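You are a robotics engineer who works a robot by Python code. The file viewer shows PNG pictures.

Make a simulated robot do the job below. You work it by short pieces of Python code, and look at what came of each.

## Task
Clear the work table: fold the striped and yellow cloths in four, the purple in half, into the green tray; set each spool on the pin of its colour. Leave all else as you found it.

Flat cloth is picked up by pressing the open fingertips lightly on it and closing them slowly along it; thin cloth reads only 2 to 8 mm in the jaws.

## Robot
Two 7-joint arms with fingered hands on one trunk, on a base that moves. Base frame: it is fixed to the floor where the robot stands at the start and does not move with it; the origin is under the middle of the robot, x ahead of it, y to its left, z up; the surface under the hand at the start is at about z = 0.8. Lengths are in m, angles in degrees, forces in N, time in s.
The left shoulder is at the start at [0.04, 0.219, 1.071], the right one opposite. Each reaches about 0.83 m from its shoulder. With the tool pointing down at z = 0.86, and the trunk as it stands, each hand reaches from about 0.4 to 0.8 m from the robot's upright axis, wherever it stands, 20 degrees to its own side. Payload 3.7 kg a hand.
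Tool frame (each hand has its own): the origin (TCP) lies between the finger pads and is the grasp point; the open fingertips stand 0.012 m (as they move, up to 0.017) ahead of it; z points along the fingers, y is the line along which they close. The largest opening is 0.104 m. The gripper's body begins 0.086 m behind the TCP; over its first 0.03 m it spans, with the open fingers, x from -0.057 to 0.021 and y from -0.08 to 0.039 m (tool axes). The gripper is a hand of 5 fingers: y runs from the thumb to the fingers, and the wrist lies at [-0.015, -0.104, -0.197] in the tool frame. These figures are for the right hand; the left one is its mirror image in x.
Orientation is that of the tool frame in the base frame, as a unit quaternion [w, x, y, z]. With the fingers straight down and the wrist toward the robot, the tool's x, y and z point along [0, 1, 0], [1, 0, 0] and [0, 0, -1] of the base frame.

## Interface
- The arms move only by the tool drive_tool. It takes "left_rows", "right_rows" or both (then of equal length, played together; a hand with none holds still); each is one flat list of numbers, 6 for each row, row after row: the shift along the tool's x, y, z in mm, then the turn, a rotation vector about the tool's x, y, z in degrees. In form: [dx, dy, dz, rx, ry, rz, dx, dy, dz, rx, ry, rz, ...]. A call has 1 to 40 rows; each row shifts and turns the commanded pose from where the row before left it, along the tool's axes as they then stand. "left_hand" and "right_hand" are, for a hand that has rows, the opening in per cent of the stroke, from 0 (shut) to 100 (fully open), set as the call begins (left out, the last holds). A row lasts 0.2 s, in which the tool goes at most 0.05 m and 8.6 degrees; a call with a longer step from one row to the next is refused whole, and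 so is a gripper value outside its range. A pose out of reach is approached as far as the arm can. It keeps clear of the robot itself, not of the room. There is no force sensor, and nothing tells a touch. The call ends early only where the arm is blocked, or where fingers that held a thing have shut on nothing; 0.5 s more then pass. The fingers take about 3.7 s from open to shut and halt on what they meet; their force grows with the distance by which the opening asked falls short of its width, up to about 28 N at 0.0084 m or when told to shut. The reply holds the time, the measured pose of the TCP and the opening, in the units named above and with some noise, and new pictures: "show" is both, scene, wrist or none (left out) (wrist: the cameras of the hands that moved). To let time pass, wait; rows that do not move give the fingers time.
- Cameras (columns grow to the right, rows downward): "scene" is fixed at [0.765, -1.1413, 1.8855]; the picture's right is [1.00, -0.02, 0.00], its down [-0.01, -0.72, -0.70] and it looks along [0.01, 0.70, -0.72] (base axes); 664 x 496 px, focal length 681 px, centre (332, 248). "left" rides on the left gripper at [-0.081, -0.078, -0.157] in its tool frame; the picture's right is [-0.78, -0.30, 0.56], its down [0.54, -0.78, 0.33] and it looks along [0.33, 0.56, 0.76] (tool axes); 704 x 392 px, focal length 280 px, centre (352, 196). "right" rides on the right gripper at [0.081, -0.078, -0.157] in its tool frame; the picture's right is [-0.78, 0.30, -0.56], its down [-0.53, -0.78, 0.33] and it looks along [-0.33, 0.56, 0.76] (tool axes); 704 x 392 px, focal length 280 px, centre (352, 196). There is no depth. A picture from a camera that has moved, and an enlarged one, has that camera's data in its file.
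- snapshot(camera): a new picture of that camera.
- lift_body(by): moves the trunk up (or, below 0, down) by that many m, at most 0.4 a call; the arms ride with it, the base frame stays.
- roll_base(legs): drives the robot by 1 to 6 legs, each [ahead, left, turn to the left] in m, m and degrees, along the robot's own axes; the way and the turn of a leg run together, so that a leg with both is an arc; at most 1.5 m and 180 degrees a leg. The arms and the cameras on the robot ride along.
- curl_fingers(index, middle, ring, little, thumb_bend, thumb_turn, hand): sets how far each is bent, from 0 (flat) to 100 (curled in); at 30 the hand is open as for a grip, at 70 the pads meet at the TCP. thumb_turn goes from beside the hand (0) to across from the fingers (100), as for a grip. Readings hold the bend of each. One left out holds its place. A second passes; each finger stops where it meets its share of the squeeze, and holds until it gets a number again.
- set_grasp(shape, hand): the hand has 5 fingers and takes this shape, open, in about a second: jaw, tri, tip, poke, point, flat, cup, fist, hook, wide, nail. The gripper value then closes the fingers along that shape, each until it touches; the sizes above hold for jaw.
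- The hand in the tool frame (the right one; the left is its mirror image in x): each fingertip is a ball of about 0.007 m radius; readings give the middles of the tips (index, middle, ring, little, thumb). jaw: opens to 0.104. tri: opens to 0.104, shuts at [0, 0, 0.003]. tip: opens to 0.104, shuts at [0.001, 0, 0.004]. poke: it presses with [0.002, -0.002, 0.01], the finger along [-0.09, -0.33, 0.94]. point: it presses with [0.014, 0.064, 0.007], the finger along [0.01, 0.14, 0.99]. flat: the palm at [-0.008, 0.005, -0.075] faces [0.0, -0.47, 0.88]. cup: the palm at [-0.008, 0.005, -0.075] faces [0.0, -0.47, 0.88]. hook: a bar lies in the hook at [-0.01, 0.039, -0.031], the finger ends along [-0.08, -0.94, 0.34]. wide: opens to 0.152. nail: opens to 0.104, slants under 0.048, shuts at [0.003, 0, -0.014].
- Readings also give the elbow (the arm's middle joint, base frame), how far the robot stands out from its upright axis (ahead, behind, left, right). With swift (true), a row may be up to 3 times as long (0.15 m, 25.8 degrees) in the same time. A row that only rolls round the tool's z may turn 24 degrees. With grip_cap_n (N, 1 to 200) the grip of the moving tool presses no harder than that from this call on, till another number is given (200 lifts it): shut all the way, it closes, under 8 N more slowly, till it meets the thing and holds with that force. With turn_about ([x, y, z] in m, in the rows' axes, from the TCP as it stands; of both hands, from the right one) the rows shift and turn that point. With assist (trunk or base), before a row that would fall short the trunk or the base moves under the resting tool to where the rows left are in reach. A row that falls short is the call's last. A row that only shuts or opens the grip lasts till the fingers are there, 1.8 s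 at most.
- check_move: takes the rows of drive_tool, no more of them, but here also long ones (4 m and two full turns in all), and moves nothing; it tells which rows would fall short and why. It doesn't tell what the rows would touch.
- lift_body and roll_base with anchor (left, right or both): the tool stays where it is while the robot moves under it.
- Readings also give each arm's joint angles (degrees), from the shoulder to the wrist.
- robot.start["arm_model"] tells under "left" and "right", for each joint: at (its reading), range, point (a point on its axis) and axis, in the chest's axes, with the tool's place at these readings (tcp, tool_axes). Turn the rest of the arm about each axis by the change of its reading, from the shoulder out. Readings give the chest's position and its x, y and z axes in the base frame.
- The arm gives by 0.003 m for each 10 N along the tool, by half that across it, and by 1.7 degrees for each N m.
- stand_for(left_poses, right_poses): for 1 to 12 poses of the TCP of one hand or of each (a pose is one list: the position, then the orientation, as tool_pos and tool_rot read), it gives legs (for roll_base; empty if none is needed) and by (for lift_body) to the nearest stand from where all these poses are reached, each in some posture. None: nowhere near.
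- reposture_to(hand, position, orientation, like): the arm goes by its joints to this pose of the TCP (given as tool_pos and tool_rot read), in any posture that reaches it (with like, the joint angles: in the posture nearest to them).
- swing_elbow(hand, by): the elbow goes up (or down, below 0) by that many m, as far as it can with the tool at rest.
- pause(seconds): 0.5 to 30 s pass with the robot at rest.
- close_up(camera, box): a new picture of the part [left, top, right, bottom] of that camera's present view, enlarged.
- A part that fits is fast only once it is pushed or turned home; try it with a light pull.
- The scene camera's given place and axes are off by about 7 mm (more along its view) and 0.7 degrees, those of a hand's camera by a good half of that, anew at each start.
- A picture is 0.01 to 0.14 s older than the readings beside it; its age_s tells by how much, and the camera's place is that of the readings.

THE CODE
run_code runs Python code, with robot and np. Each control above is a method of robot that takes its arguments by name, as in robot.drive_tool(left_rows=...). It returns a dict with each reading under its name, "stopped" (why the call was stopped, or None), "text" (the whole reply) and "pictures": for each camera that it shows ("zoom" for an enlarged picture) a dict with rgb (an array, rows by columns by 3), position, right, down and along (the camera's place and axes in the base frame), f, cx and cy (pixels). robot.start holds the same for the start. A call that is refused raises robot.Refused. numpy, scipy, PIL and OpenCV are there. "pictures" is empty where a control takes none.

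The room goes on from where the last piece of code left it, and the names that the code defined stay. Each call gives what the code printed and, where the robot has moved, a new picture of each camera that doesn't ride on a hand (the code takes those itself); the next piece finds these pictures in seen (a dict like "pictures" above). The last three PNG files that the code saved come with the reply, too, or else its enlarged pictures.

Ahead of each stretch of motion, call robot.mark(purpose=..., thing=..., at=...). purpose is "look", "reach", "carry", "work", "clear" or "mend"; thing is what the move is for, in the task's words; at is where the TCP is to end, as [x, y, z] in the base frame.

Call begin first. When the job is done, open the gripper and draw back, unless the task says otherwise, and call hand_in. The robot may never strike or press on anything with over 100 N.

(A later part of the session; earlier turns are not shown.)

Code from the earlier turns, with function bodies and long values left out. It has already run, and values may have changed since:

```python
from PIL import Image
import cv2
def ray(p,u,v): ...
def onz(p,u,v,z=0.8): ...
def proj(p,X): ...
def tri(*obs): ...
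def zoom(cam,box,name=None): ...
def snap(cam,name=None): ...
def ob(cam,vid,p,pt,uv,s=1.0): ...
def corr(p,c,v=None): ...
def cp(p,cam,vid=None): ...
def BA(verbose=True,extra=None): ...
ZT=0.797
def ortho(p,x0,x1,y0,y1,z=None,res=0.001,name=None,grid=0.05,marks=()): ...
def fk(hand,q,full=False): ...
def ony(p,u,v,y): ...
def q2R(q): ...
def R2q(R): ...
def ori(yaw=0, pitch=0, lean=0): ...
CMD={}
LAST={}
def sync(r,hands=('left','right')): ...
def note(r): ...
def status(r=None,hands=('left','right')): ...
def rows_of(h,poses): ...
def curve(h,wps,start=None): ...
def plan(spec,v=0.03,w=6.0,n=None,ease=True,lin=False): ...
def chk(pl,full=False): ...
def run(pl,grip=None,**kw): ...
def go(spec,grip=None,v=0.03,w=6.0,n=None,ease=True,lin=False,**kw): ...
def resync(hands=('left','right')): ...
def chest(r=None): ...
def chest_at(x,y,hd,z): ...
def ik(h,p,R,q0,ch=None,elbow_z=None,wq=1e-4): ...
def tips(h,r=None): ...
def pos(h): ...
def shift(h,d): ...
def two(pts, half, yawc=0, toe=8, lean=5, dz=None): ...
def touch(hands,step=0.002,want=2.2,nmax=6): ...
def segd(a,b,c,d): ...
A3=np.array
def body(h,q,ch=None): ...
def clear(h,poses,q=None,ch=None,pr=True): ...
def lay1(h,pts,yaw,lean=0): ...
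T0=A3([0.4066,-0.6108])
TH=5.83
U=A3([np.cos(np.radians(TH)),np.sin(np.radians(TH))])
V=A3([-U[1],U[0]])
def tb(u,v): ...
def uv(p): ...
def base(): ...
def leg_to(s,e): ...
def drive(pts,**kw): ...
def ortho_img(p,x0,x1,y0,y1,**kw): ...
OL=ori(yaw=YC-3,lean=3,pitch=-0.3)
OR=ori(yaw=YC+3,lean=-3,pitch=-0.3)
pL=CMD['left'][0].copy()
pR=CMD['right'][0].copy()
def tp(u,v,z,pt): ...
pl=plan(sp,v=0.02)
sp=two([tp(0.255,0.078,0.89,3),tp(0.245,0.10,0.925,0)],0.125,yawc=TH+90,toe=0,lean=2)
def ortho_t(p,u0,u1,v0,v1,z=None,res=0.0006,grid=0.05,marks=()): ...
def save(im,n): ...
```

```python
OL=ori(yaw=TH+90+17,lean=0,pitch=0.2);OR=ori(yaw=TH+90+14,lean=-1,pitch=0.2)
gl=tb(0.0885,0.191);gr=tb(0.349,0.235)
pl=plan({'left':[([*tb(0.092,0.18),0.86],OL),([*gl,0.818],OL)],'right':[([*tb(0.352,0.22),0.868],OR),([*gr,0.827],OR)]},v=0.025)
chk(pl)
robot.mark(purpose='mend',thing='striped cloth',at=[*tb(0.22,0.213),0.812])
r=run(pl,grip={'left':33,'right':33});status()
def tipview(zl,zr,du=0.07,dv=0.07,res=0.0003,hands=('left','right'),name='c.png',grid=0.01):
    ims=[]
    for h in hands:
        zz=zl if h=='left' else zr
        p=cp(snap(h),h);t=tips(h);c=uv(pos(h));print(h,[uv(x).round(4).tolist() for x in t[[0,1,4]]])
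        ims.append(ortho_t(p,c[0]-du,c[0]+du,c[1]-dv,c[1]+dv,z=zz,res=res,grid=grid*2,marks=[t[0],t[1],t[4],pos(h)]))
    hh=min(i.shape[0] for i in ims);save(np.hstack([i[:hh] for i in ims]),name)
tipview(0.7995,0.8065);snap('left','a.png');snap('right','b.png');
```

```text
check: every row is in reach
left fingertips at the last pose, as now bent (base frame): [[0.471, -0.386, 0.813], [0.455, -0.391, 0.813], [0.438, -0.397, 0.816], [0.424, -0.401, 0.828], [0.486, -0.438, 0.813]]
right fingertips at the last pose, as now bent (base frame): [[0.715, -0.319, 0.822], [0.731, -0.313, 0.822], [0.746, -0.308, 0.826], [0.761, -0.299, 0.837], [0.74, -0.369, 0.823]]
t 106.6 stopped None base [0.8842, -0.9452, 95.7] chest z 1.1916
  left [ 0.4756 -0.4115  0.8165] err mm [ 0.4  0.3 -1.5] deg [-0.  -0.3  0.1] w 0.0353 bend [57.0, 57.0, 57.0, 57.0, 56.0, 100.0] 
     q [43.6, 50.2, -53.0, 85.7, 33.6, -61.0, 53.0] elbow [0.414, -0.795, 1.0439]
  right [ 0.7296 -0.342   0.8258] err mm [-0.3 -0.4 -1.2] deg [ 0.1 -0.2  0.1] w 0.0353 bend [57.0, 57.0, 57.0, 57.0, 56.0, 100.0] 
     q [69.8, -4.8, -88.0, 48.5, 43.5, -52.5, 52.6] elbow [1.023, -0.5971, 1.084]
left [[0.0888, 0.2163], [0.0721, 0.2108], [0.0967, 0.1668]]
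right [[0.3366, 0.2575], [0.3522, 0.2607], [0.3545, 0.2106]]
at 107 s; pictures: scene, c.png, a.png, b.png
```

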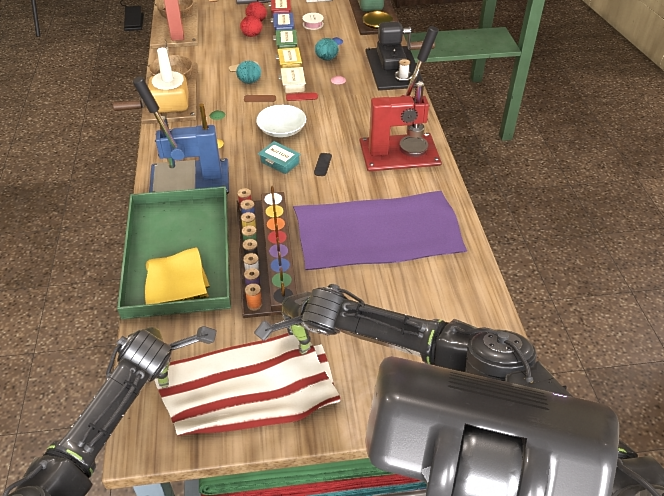

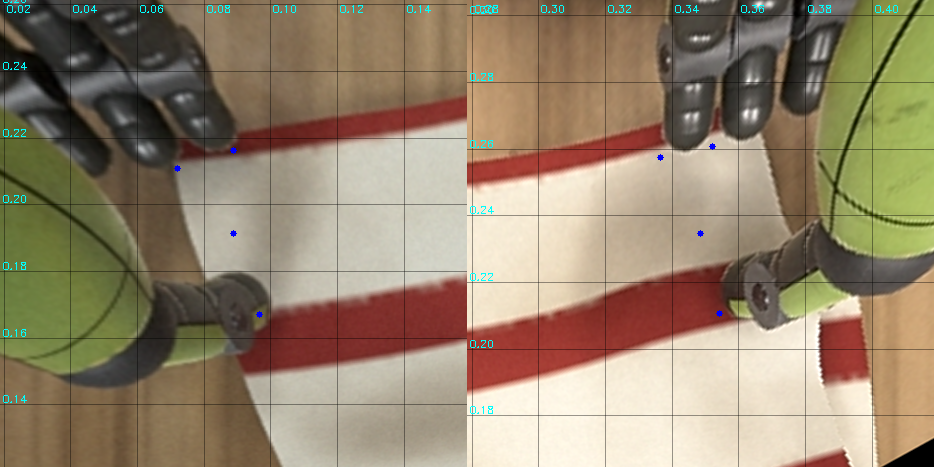

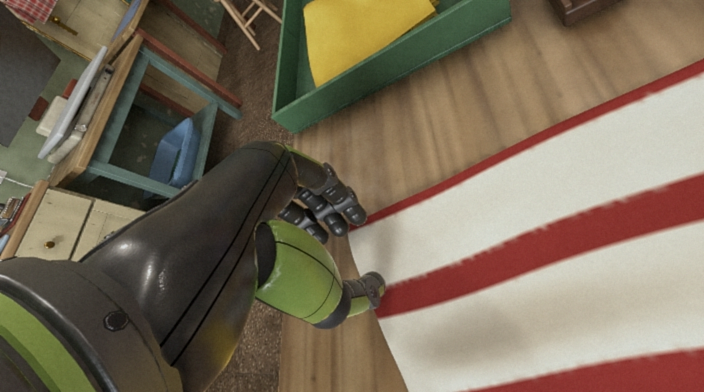

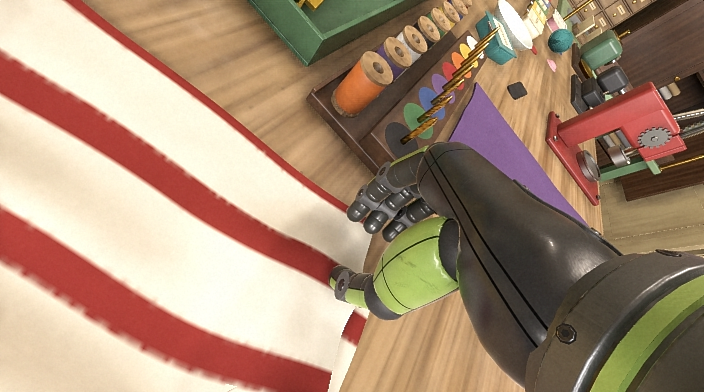

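```python
r=go({'left':[([*tb(0.086,0.189),0.8105],OL)],'right':[([*tb(0.349,0.2355),0.818],OR)]},n=2)
print({h:((pos(h)-CMD[h][0])*1000).round(1) for h in CMD})
touch(['left','right'],want=1.8);status()
sh=lambda h,d:(CMD[h][0]+CMD[h][1].apply([0,-d,0])*[1,1,0],CMD[h][1])
r=go({'left':[sh('left',0.012)],'right':[sh('right',0.012)]},n=7,ease=False,grip={'left':0,'right':0});status()
snap('left','a.png');snap('right','b.png');zoom('scene',[130,290,390,470],'c.png');
```

```text
{'left': array([-0.3, -0.3, -1.2]), 'right': array([ 0. , -0. , -1.4])}
{'left': (np.float64(0.8085), array([0.1, 0.1, 0.9])), 'right': (np.float64(0.816), array([-0.2, -0.2,  0.7]))}
{'left': (np.float64(0.8065), array([0.6, 0.5, 2.9])), 'right': (np.float64(0.814), array([-0.5, -0.1,  2.2]))}
t 108.9 stopped None base [0.8842, -0.9452, 95.7] chest z 1.1919
  left [ 0.4736 -0.4135  0.8094] err mm [0.6 0.5 2.9] deg [-0.  -0.3  0.1] w 0.0336 bend [57.0, 57.0, 57.0, 57.0, 58.0, 100.0] 
     q [42.8, 49.9, -53.0, 84.5, 33.4, -59.6, 52.8] elbow [0.4151, -0.7962, 1.0419]
  right [ 0.7294 -0.3412  0.8162] err mm [-0.5 -0.1  2.2] deg [ 0.  -0.2  0.1] w 0.035 bend [57.0, 57.0, 57.0, 57.0, 57.0, 100.0] 
     q [68.8, -6.1, -87.8, 45.2, 43.5, -50.8, 51.3] elbow [1.0159, -0.601, 1.0789]
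t 110.8 stopped None base [0.8842, -0.9452, 95.7] chest z 1.1915
  left [ 0.4777 -0.425   0.8067] err mm [0.1 0.1 0.2] deg [ 0.2 -0.2  0.1] w 0.0014 bend [72.0, 71.0, 71.0, 71.0, 75.0, 100.0] 
     q [41.1, 51.2, -52.8, 87.7, 32.2, -60.0, 54.8] elbow [0.411, -0.805, 1.0409]
  right [ 0.7328 -0.3523  0.8176] err mm [-1.1  0.1  3.6] deg [ 0.1 -0.2  0.2] w 0.0 bend [71.0, 71.0, 72.0, 72.0, 70.0, 100.0] 
     q [68.5, -3.4, -88.2, 51.5, 41.3, -53.0, 54.8] elbow [1.0311, -0.598, 1.0771]
at 112 s; pictures: scene, a.png, b.png, c.png
```

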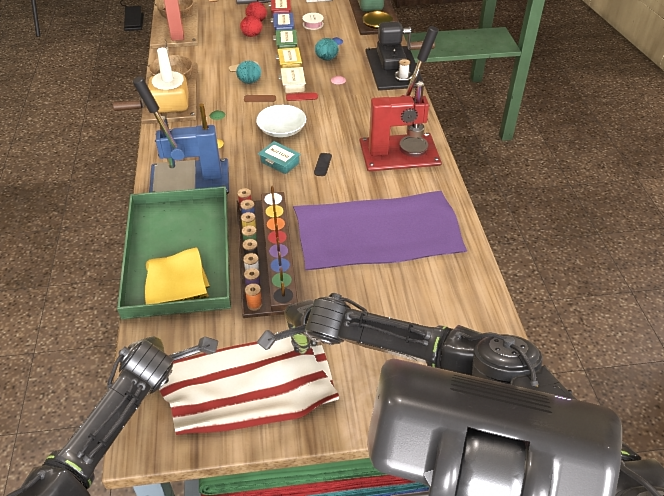

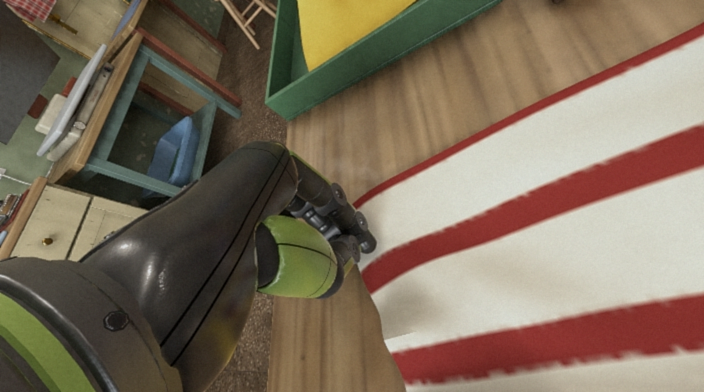

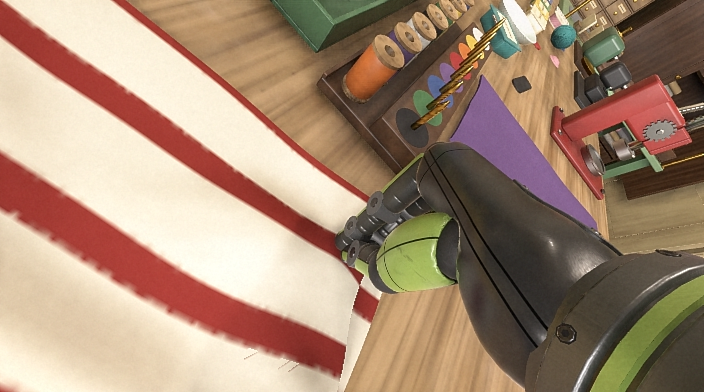

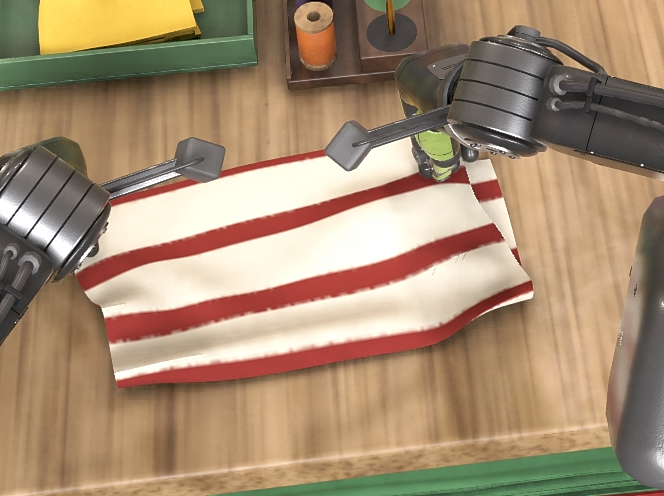

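```python
print(LAST['left_fingertips'],LAST['right_fingertips'])
zoom('left',[270,160,450,340],'a.png');zoom('right',[270,150,450,330],'b.png');tipview(0.7985,0.8055,du=0.08,dv=0.09,res=0.00035)
```

```text
[[-0.0086, 0.0016, 0.0023], [0.011, 0.0049, 0.0025], [0.0281, 0.0021, -0.0002], [0.0433, 0.0054, -0.012], [0.0006, 0.0053, -0.0037]] [[0.006, -0.0007, 0.0031], [-0.0112, 0.0016, 0.0044], [-0.0263, -0.0003, 0.0008], [-0.0429, 0.0023, -0.0118], [-0.0003, -0.0114, 0.0038]]
left [[0.0974, 0.1817], [0.0777, 0.1791], [0.0875, 0.1825]]
right [[0.3451, 0.2219], [0.3612, 0.2283], [0.3538, 0.2131]]
at 112 s; pictures: a.png, b.png, c.png
```

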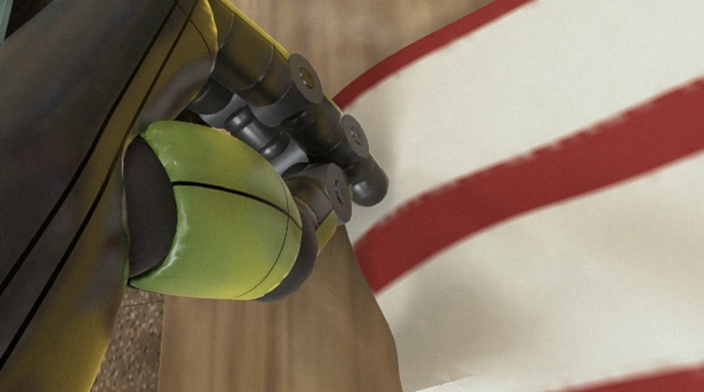

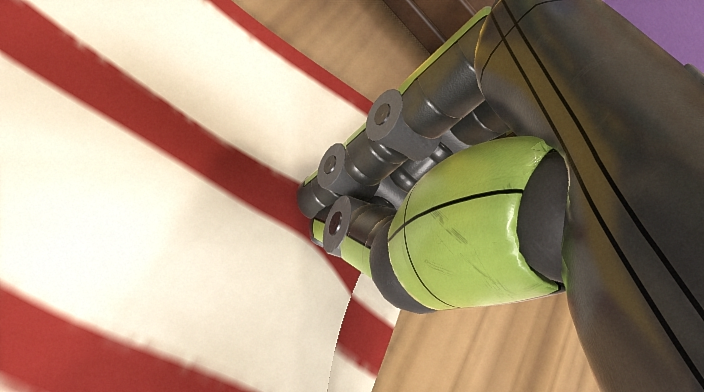

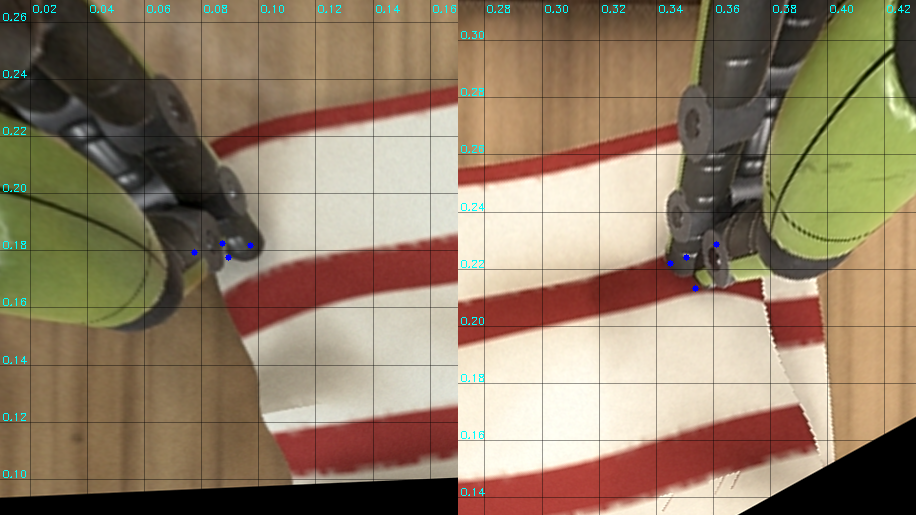

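```python
OR=ori(yaw=TH+90+20,lean=0,pitch=0.3)
yv=A3([-np.sin(np.radians(20)),np.cos(np.radians(20))]);lv=A3([-yv[1],yv[0]])
c=A3([0.360,0.2625])-0.04*yv-0.006*lv;print(c,'thumb',c-0.04*yv)
robot.mark(purpose='mend',thing='striped cloth',at=[*tb(*c),0.815])
r=go({'left':[shift('left',[0,0,0.025])],'right':[shift('right',[0,0,0.028])]},n=2)
r=go({'left':[([*tb(0.10,0.16),0.88],ori(TH+95)),([*tb(0.13,0.12),0.93],ori(TH+90))],'right':[([*tb(c[0]-0.004,c[1]),0.845],OR),([*tb(*c),0.826],OR)]},n=7,grip={'left':90,'right':63});status()
save(ortho_t(cp(snap('left'),'left'),0.03,0.48,0.0,0.33,z=0.798,grid=0.02),'b.png')
tipview(0.7985,0.8055,du=0.08,dv=0.09,res=0.0003,hands=['right']);snap('right','a.png');
```

```text
[0.3793 0.227 ] thumb [0.393  0.1894]
STOPPED stopped in row 1 (left hand): the held thing left the tool; the commanded pose is now the measured one
time: 112.3
left_tool_pos: [0.4777, -0.4248, 0.8146]
left_tool_rot: [0.001, -0.199, 0.98, 0.002]
left_grip_width: 0.0
left_shape: jaw
left_bend: [72.0, 71.0, 72.0, 72.0, 76.0, 100.0]
left_fingertips: [[-0.0067, 0.0, 0.0023], [0.0118, 0.0053, 0.0042], [0.0272, 0.0004, 0.0004], [0.0431, 0.0019, -0.0126], [0.0021, 0.0052, -0.0016]]
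left_joint angles: [41.6, 52.0, -52.5, 89.2, 32.9, -61.5, 54.8]
left_elbow: [0.4089, -0.805, 1.0441]
right_tool_pos: [0.7339, -0.3528, 0.8236]
right_tool_rot: [-0.007, -
t 114.3 stopped None base [0.8842, -0.9452, 95.7] chest z 1.1903
  left [ 0.524  -0.479   0.9306] err mm [ 0.3 -0.8  0.6] deg [-0.2  0.2  0.2] w 0.0945 bend [35.0, 34.0, 34.0, 35.0, 35.0, 98.0] 
     q [46.6, 64.0, -48.2, 112.1, 49.2, -70.2, 43.5] elbow [0.3729, -0.836, 1.096]
  right [ 0.7607 -0.3465  0.8261] err mm [-0.2 -0.   0.1] deg [ 0.1 -0.3 -0.2] w 0.0661 bend [44.0, 45.0, 45.0, 46.0, 45.0, 99.0] 
     q [70.2, 2.9, -89.0, 58.0, 45.4, -51.4, 48.2] elbow [1.0649, -0.59, 1.083]
right [[0.3596, 0.2622], [0.376, 0.2689], [0.3931, 0.1882]]
at 114 s; pictures: scene, b.png, c.png, a.png
```

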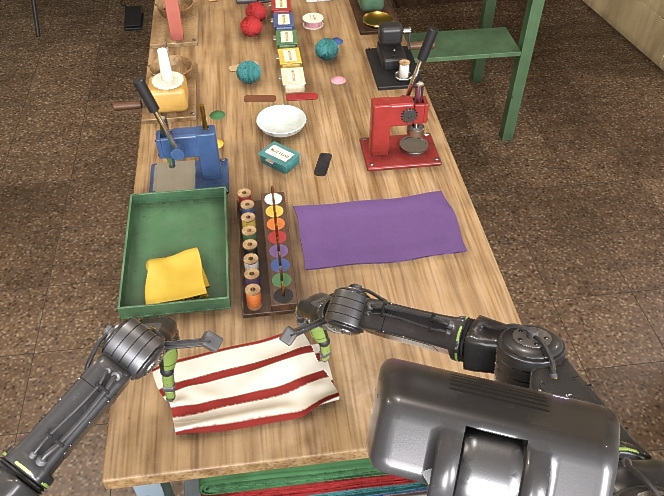

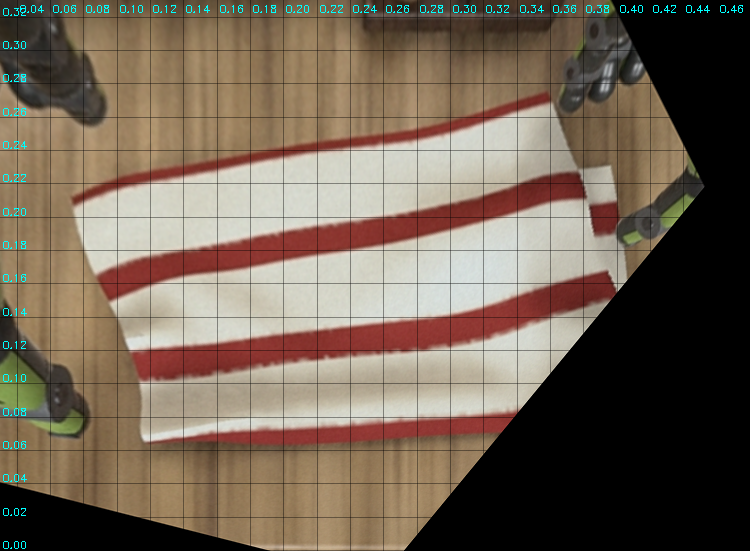

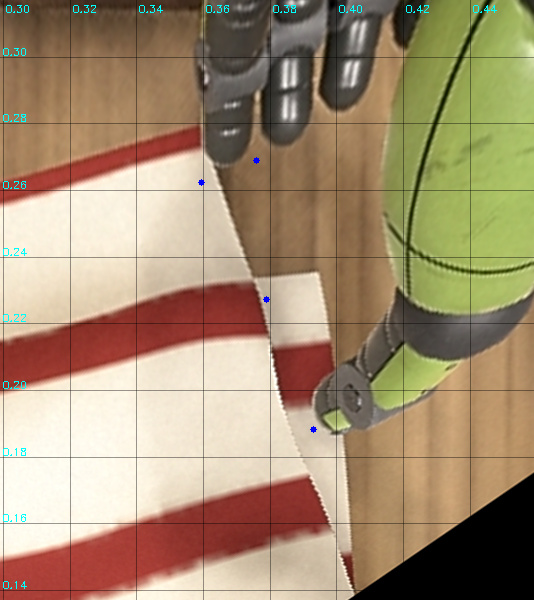

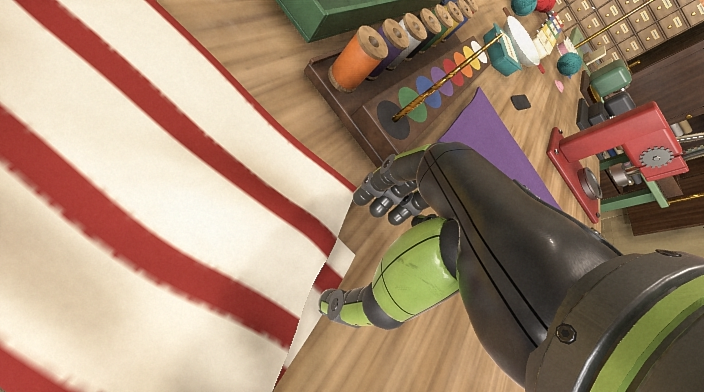

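```python
OR=ori(yaw=TH+90+22.8,lean=1.5,pitch=0.3)
r=go({'right':[([*tb(0.3755,0.2342),0.822],OR),([*tb(0.3755,0.2342),0.8135],OR)]},n=3);status(hands=['right'])
r=note(robot.curl_fingers(hand='right',thumb_bend=57));status(hands=['right']);print(r['right_fingertips'])
tipview(0.7985,0.8055,du=0.08,dv=0.09,res=0.0003,hands=['right']);snap('right','a.png')
save(ortho_t(cp(snap('left'),'left'),0.03,0.48,0.0,0.33,z=0.798,grid=0.02),'b.png')
```

```text
t 115.1 stopped None base [0.8842, -0.9452, 95.7] chest z 1.1904
  right [ 0.7559 -0.3401  0.8158] err mm [-0.5 -0.4  2.3] deg [ 0.1  0.2 -0. ] w 0.0661 bend [44.0, 45.0, 45.0, 46.0, 45.0, 99.0] 
     q [69.5, 0.7, -89.2, 52.9, 46.9, -48.2, 42.7] elbow [1.0531, -0.5919, 1.08]
t 116.0 stopped None base [0.8842, -0.9452, 95.7] chest z 1.1904
  right [ 0.7559 -0.3403  0.8163] err mm [-0.5 -0.6  2.8] deg [-0.   0.1 -0. ] w 0.0536 bend [44.0, 45.0, 45.0, 45.0, 50.0, 99.0] 
     q [69.5, 0.5, -89.2, 52.6, 47.3, -48.3, 42.4] elbow [1.052, -0.592, 1.08]
[[0.0064, 0.0397, 0.0038], [-0.0113, 0.0405, 0.0037], [-0.0288, 0.0397, -0.0003], [-0.0418, 0.0407, -0.0122], [0.0017, -0.0289, 0.0019]]
right [[0.3538, 0.2678], [0.3698, 0.2754], [0.3846, 0.2063]]
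at 116 s; pictures: scene, c.png, a.png, b.png
```

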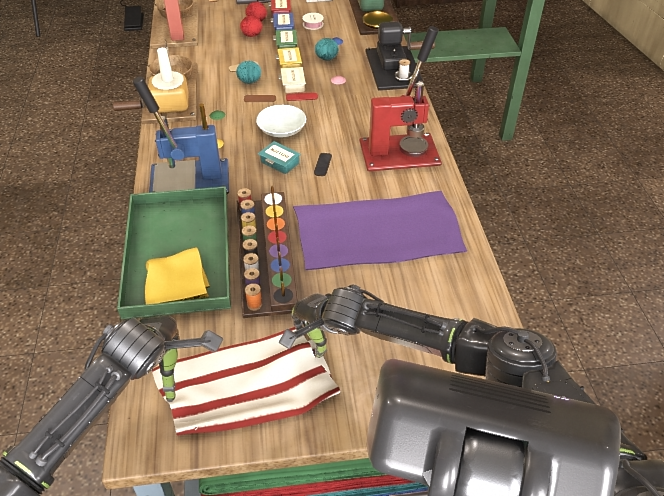

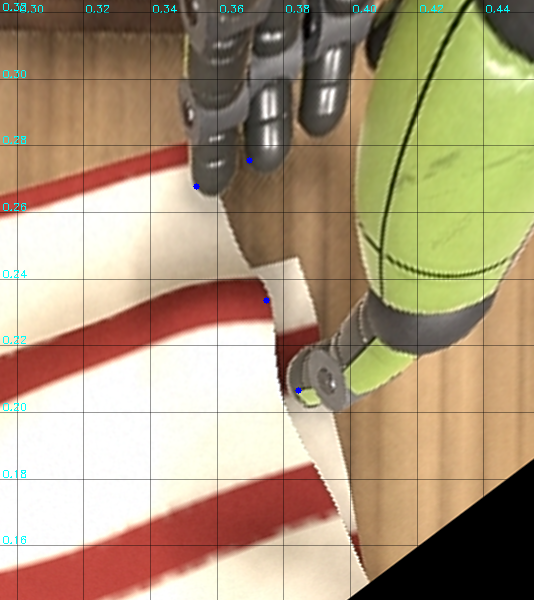

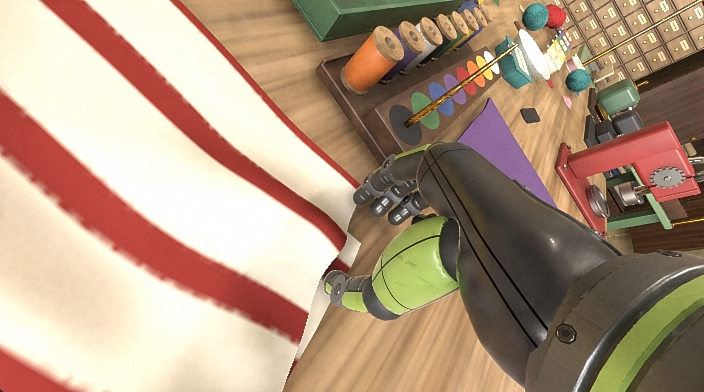

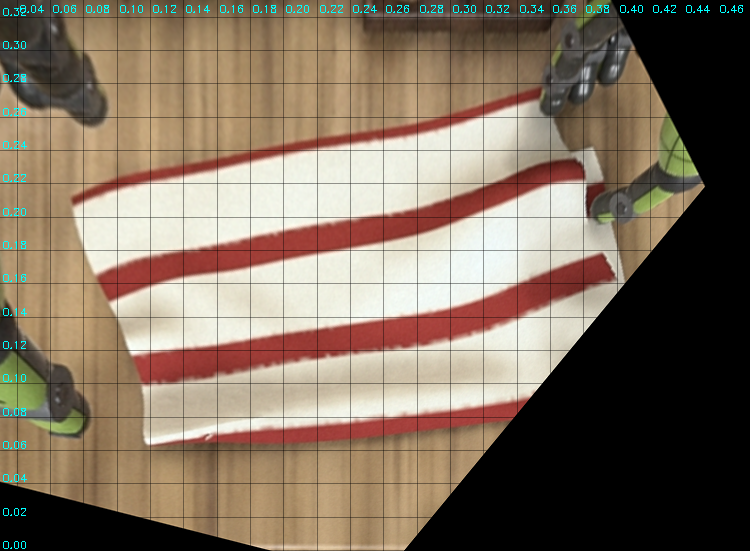

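```python
r=note(robot.curl_fingers(hand='right',thumb_bend=73));status(hands=['right']);print(r['right_fingertips'])
tipview(0.7985,0.8055,du=0.08,dv=0.09,res=0.0003,hands=['right']);snap('right','a.png')
save(ortho_t(cp(snap('left'),'left'),0.03,0.48,0.0,0.33,z=0.798,grid=0.02),'b.png')
```

```text
t 116.9 stopped None base [0.8842, -0.9452, 95.7] chest z 1.1904
  right [ 0.7556 -0.3399  0.8157] err mm [-0.8 -0.2  2.2] deg [ 0.3  0.3 -0. ] w 0.028 bend [45.0, 45.0, 45.0, 45.0, 75.0, 100.0] 
     q [69.4, 0.7, -89.2, 52.9, 46.7, -48.0, 42.8] elbow [1.0529, -0.5929, 1.079]
[[0.0064, 0.0397, 0.0038], [-0.0113, 0.0405, 0.0037], [-0.0288, 0.0397, -0.0003], [-0.0424, 0.0407, -0.0129], [0.0039, -0.0029, 0.0016]]
right [[0.3535, 0.2683], [0.3695, 0.2758], [0.3723, 0.2299]]
at 117 s; pictures: scene, c.png, a.png, b.png
```

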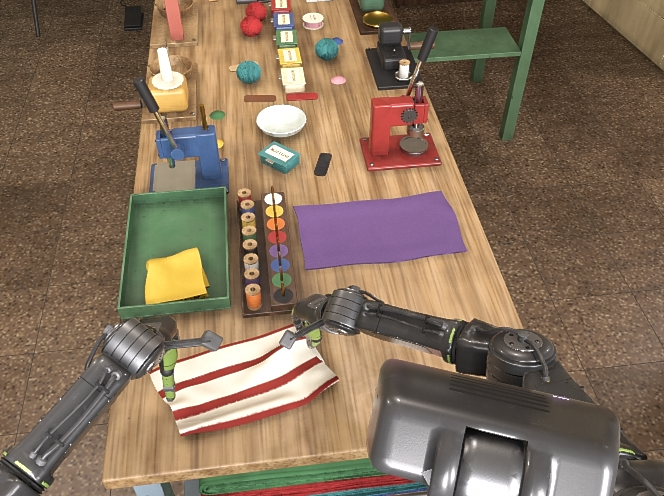

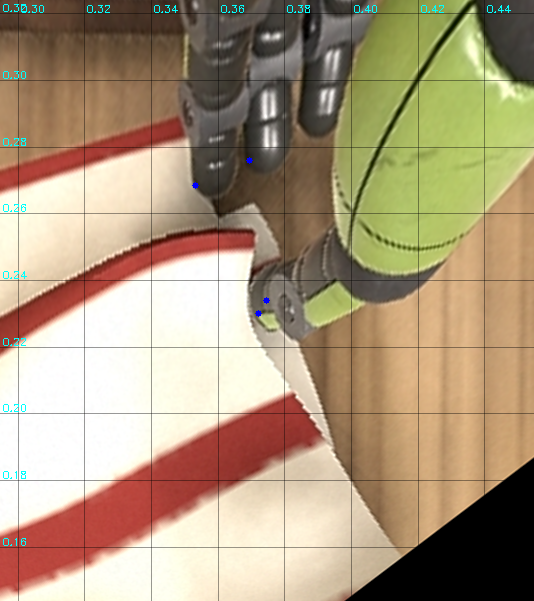

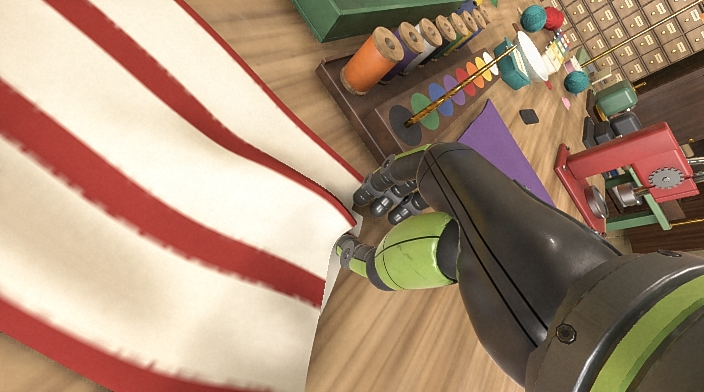

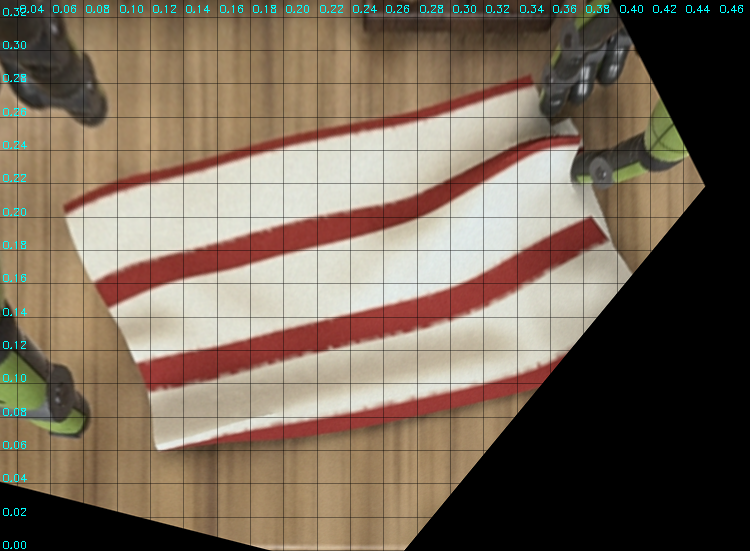

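```python
robot.mark(purpose='mend',thing='striped cloth',at=[*tb(0.35,0.05),0.83])
r=note(robot.set_grasp(shape='flat',hand='left'));print(r['left_fingertips'],r['left_bend'])
ft=A3(r['left_fingertips'])
for pt in (-15,-20,-25,-30):
    R_=ori(yaw=0,pitch=pt);print(pt,R_.apply(ft).round(4).tolist(),'wrist',R_.apply([0.015,-0.104,-0.197]).round(3),'cam',R_.apply([-0.081,-0.078,-0.157]).round(3))
Z=cp(zoom('scene',[230,310,360,430],'a.png'),'scene');Lz=cp(zoom('left',[430,0,704,250],'b.png'),'left')
```

```text
[[-0.0106, 0.0921, -0.019], [0.0114, 0.1008, -0.0131], [0.033, 0.0909, -0.0175], [0.0522, 0.0704, -0.03], [-0.0476, 0.051, -0.0442]] [2.0, 4.0, 6.0, 7.0, 34.0, 16.0]
-15 [[0.0939, -0.0106, -0.0055], [0.1008, 0.0114, -0.0134], [0.0923, 0.033, -0.0066], [0.0758, 0.0522, 0.0108], [0.0607, -0.0476, 0.0295]] wrist [-0.049  0.015  0.217] cam [-0.035 -0.081  0.172]
-20 [[0.093, -0.0106, -0.0136], [0.0992, 0.0114, -0.0222], [0.0914, 0.033, -0.0146], [0.0764, 0.0522, 0.0041], [0.063, -0.0476, 0.0241]] wrist [-0.03   0.015  0.221] cam [-0.02  -0.081  0.174]
-25 [[0.0915, -0.0106, -0.0217], [0.0969, 0.0114, -0.0307], [0.0898, 0.033, -0.0226], [0.0765, 0.0522, -0.0026], [0.0649, -0.0476, 0.0185]] wrist [-0.011  0.015  0.222] cam [-0.004 -0.081  0.175]
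-30 [[0.0893, -0.0106, -0.0296], [0.0938, 0.0114, -0.0391], [0.0875, 0.033, -0.0303], [0.076, 0.0522, -0.0092], [0.0663, -0.0476, 0.0128]] wrist [0.008 0.015 0.223] cam [ 0.011 -0.081  0.175]
at 118 s; pictures: scene, a.png, b.png
```

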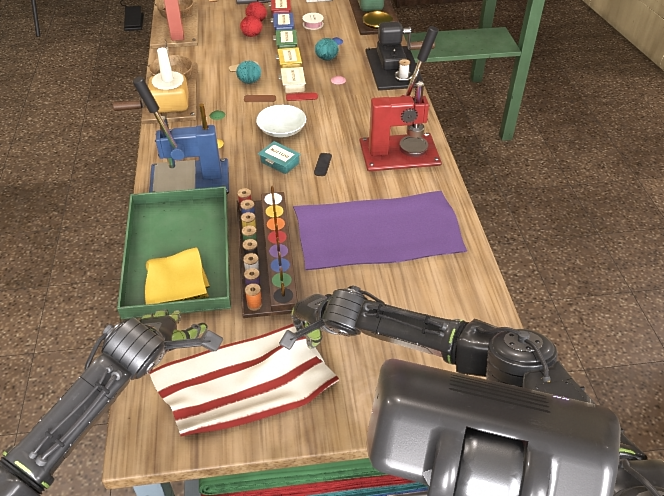

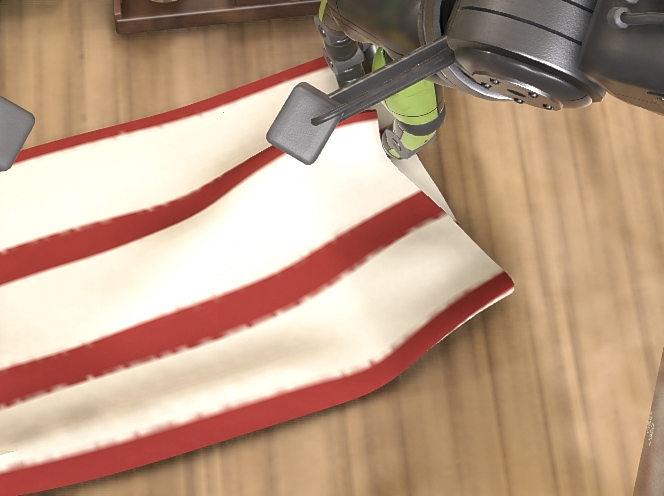

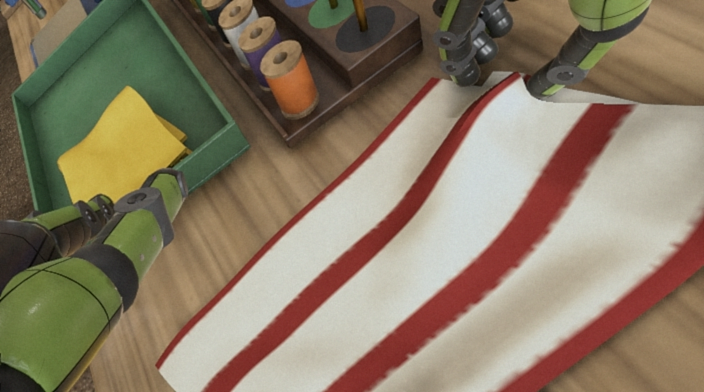

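```python
def pair(qL,qR,ch=None):
    A_=body('left',qL,ch);B_=body('right',qR,ch)
    return min((round(segd(a[0],a[1],b[0],b[1])-a[2]-b[2],3),n,m) for n,a in A_.items() for m,b in B_.items())
OF=ori(yaw=TH+90-15,pitch=2)
def attip(u,v,z,R_=None,k=1):
    R_=R_ or OF;return (A3([*tb(u,v),z])-R_.apply(ft[k]),R_)
pl=plan({'left':[attip(0.29,0.165,0.865),attip(0.352,0.172,0.83),attip(0.355,0.174,0.814)]},v=0.025)
q=A3(LAST['left_joint angles']);res=[]
for p_,R_ in pl['left']:
    q,e,el=ik('left',p_,R_,q);res.append(pair(q,LAST['right_joint angles']))
print(min(res),q.round(0),e);chk(pl)
if min(res)[0]>0.012:
    r=run(pl);status(hands=['left'])
    for i in range(5):
        go({'left':[shift('left',[0,0,-0.002])]},n=1);t=tips('left')
        print(round(CMD['left'][0][2],4),((pos('left')-CMD['left'][0])*1000).round(1),LAST['left_bend'],t[:3,2],LAST['left_fingertips'][1])
        if (pos('left')-CMD['left'][0])[2]>0.0008 or abs(LAST['left_fingertips'][1][2]-ft[1][2])>0.0012: break
    snap('left','a.png');snap('right','b.png');zoom('scene',[200,300,380,450],'c.png')
```

```text
(np.float64(0.027), 'palm', 'cam') [ 36.  37. -64. 111.  18. -69.  52.] 1.591521528339201e-07
check: every row is in reach
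left fingertips at the last pose, as now bent (base frame): [[0.763, -0.414, 0.821], [0.742, -0.402, 0.815], [0.72, -0.408, 0.818], [0.696, -0.425, 0.83], [0.793, -0.461, 0.843]]
t 121.1 stopped None base [0.8842, -0.9452, 95.7] chest z 1.1899
  left [ 0.7378 -0.5025  0.7978] err mm [ 0.4 -0.   0.4] deg [-0.2 -0.2  0.2] w 0.0 bend [2.0, 0.0, 0.0, 2.0, 70.0, 0.0] 
     q [36.8, 37.5, -64.1, 111.6, 18.6, -68.7, 53.2] elbow [0.468, -0.783, 0.9849]
0.7954 [ 0.6 -0.4  0.7] [2.0, 0.0, 0.0, 2.0, 70.0, 0.0] [0.8188 0.8189 0.8227] [0.0107, 0.1055, -0.0192]
at 122 s; pictures: scene, a.png, b.png, c.png
```

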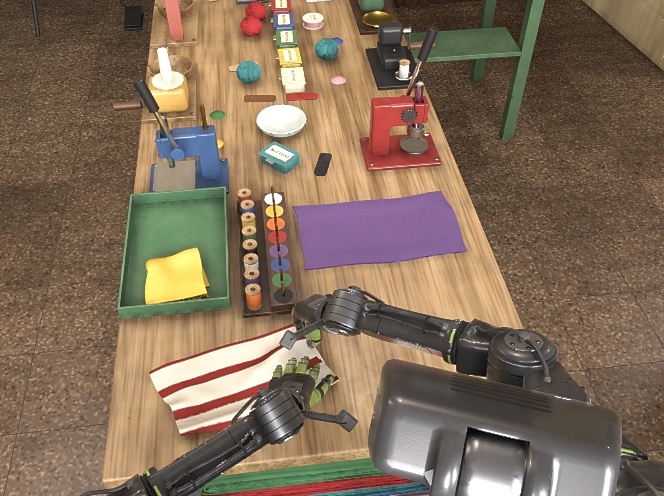

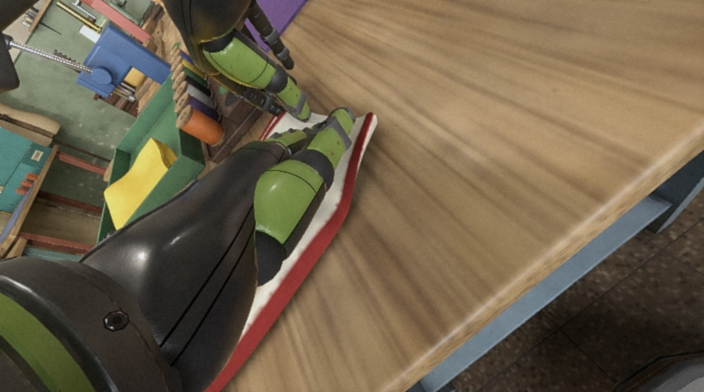

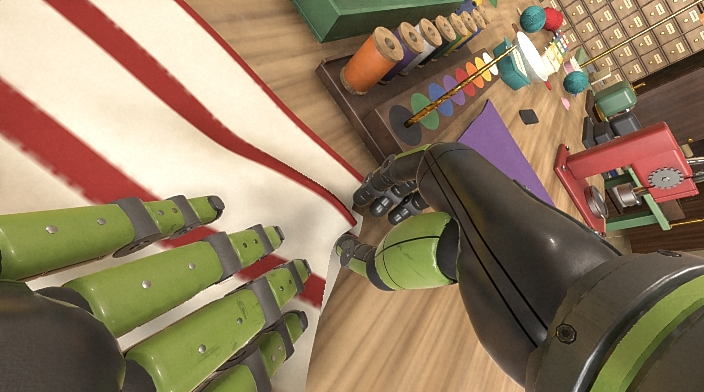

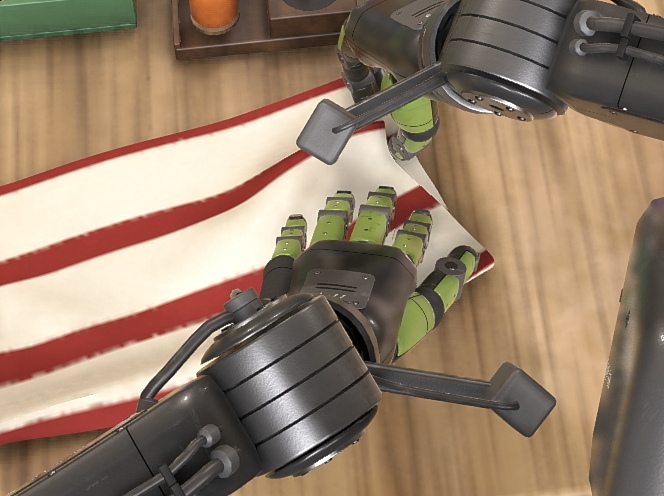

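```python
t=tips('left');print(np.c_[[uv(x) for x in t],t[:,2]]);ft=A3(LAST['left_fingertips'])
if t[4,2]>t[1,2]+0.012:
    go({'left':[shift('left',[0,0,-0.010])]},n=2)
    for i in range(4):
        t=tips('left');e=(pos('left')-CMD['left'][0])*1000
        print(round(CMD['left'][0][2],4),e.round(1),LAST['left_bend'],t[:3,2],LAST['left_fingertips'][:2])
        if e[2]>1.4 or abs(LAST['left_fingertips'][1][2]-ft[1][2])>0.0012 or t[1,2]<0.8045: break
        go({'left':[shift('left',[0,0,-0.002])]},n=1)
    snap('left','a.png');snap('right','b.png')
```

```text
[[0.3757 0.1604 0.8188]
 [0.357  0.1777 0.8189]
 [0.3331 0.1758 0.8227]
 [0.307  0.158  0.8322]
 [0.3928 0.1165 0.8452]]
0.7854 [ 0.  -0.1  0.1] [2.0, 0.0, 0.0, 4.0, 70.0, 0.0] [0.8081 0.8081 0.8119] [[-0.0119, 0.0935, -0.0195], [0.0107, 0.1055, -0.0192]]
0.7834 [ 0.3 -0.6  1. ] [2.0, 0.0, 0.0, 3.0, 70.0, 0.0] [0.8067 0.8072 0.811 ] [[-0.0111, 0.0929, -0.0191], [0.0107, 0.1055, -0.0192]]
0.7814 [0.2 0.3 0.8] [2.0, 0.0, 0.0, 2.0, 70.0, 0.0] [0.8045 0.805  0.8088] [[-0.0111, 0.0929, -0.0191], [0.0107, 0.1055, -0.0192]]
0.7794 [ 0.6 -0.1  1.1] [0.0, 0.0, 0.0, 2.0, 70.0, 0.0] [0.8075 0.8042 0.8075] [[-0.0125, 0.0951, -0.0233], [0.0108, 0.1059, -0.0197]]
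at 125 s; pictures: scene, a.png, b.png
```

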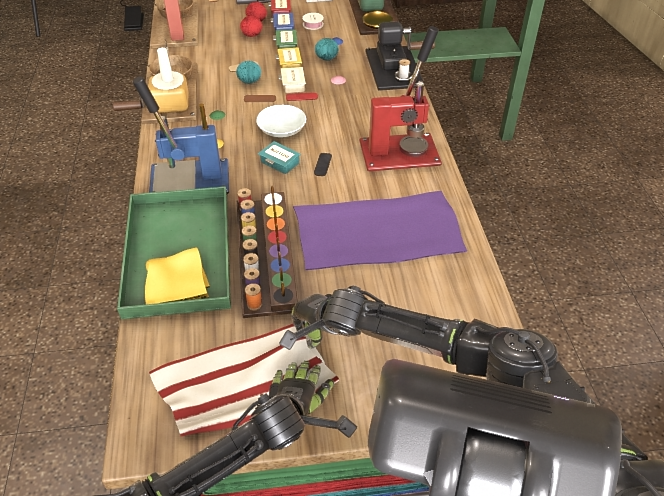

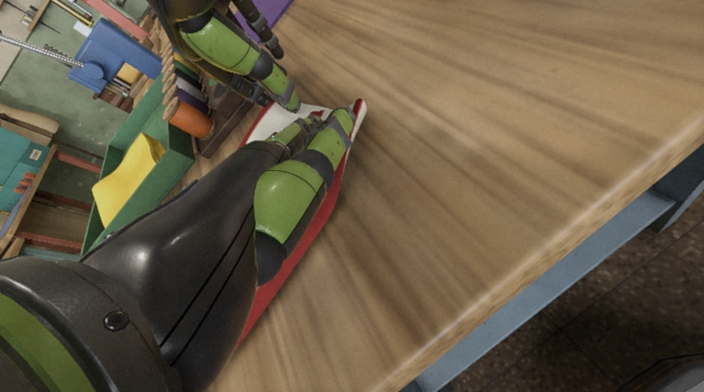

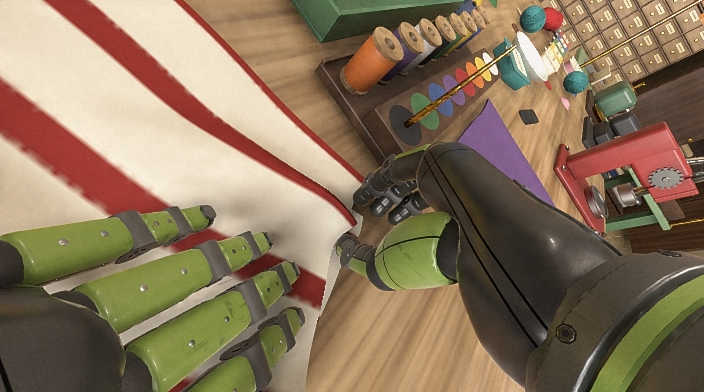

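```python
dd=U*0.25-V*0.97
r=go({'left':[shift('left',[*(dd*0.022),0])]},n=5);status()
snap('left','a.png');snap('right','b.png');zoom('scene',[200,300,380,450],'c.png');
```

```text
t 126.1 stopped None base [0.8842, -0.9452, 95.7] chest z 1.1899
  left [ 0.7449 -0.5233  0.7802] err mm [-0.1 -0.2  0.8] deg [ 0.1 -0.2  0.2] w 0.0 bend [0.0, 0.0, 0.0, 2.0, 70.0, 0.0] 
     q [32.9, 37.4, -65.0, 113.2, 13.8, -68.4, 55.4] elbow [0.4698, -0.7971, 0.974]
  right [ 0.7557 -0.3399  0.8156] err mm [-0.7 -0.2  2.1] deg [ 0.4  0.3 -0. ] w 0.028 bend [45.0, 45.0, 45.0, 45.0, 75.0, 100.0] 
     q [69.4, 0.7, -89.3, 53.0, 46.6, -48.0, 42.9] elbow [1.0529, -0.5931, 1.0792]
at 126 s; pictures: scene, a.png, b.png, c.png
```

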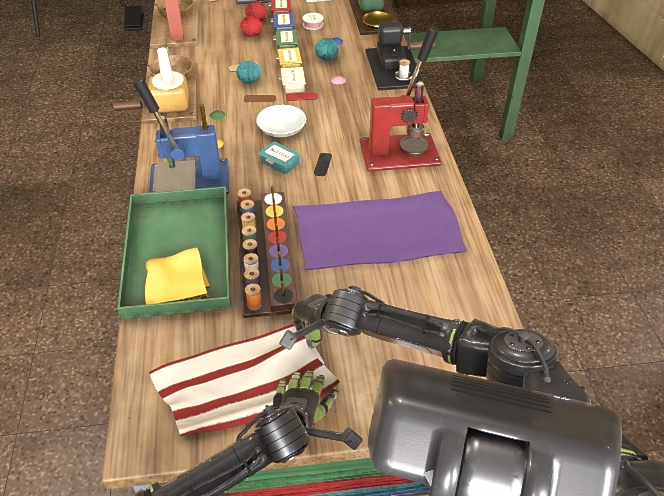

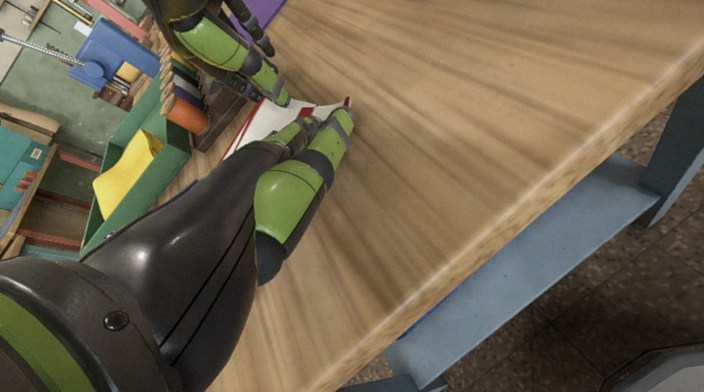

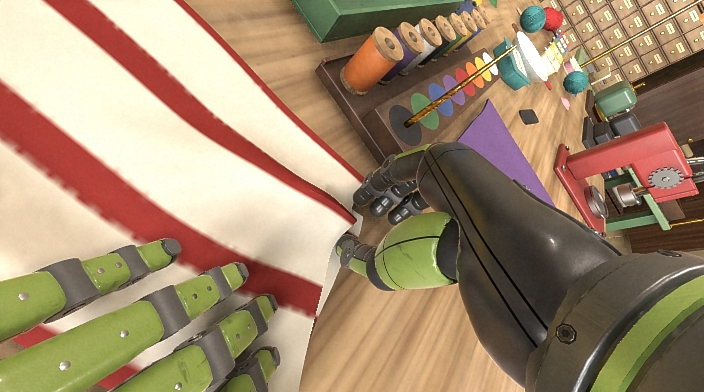

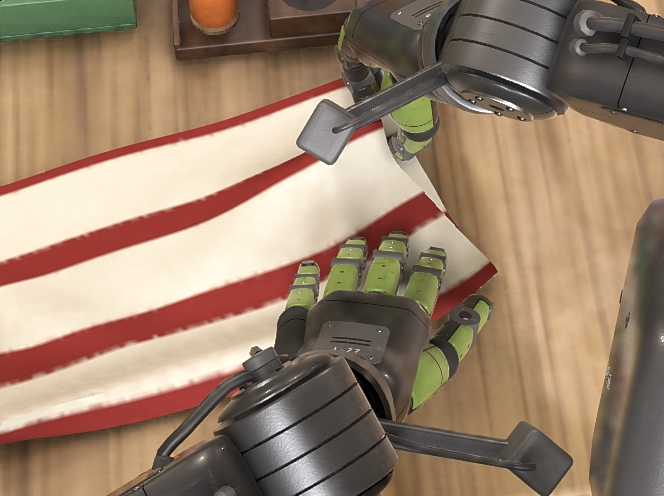

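```python
robot.mark(purpose='clear',thing='striped cloth',at=[*tb(0.26,0.13),0.94])
r=go({'left':[shift('left',[0,0,0.03]),([*tb(0.28,0.08),0.88],ori(TH+80)),([*tb(0.17,0.11),0.94],ori(TH+85))],'right':[shift('right',[0,0,0.03]),([*tb(0.40,0.19),0.90],ori(TH+105)),([*tb(0.47,0.13),0.95],ori(TH+95))]},v=0.03,grip={'right':100})
r=note(robot.set_grasp(shape='jaw',hand='left'));status()
save(ortho_t(cp(zoom('scene',[130,290,390,470]),'scene'),0.03,0.48,0.0,0.33,grid=0.02),'a.png')
snap('left','b.png')
save(ortho_t(cp(snap('right'),'right'),0.03,0.48,0.0,0.33,z=0.805,grid=0.02),'c.png')
```

```text
t 129.9 stopped None base [0.8842, -0.9452, 95.7] chest z 1.1901
  left [ 0.5646 -0.4849  0.9407] err mm [ 0.1 -0.8  0.7] deg [-0.3 -0.2  0.2] w 0.099 bend [31.0, 28.0, 24.0, 26.0, 32.0, 91.0] 
     q [46.9, 60.7, -46.9, 115.8, 49.5, -73.8, 42.3] elbow [0.381, -0.8229, 1.086]
  right [ 0.861  -0.4339  0.9497] err mm [ 0.  -0.2 -0.3] deg [ 0.3  0.  -0.2] w 0.0976 bend [30.0, 30.0, 30.0, 32.0, 35.0, 97.0] 
     q [79.5, 25.1, -85.4, 104.5, 44.7, -82.1, 75.4] elbow [1.1858, -0.586, 1.138]
at 132 s; pictures: scene, a.png, b.png, c.png
```

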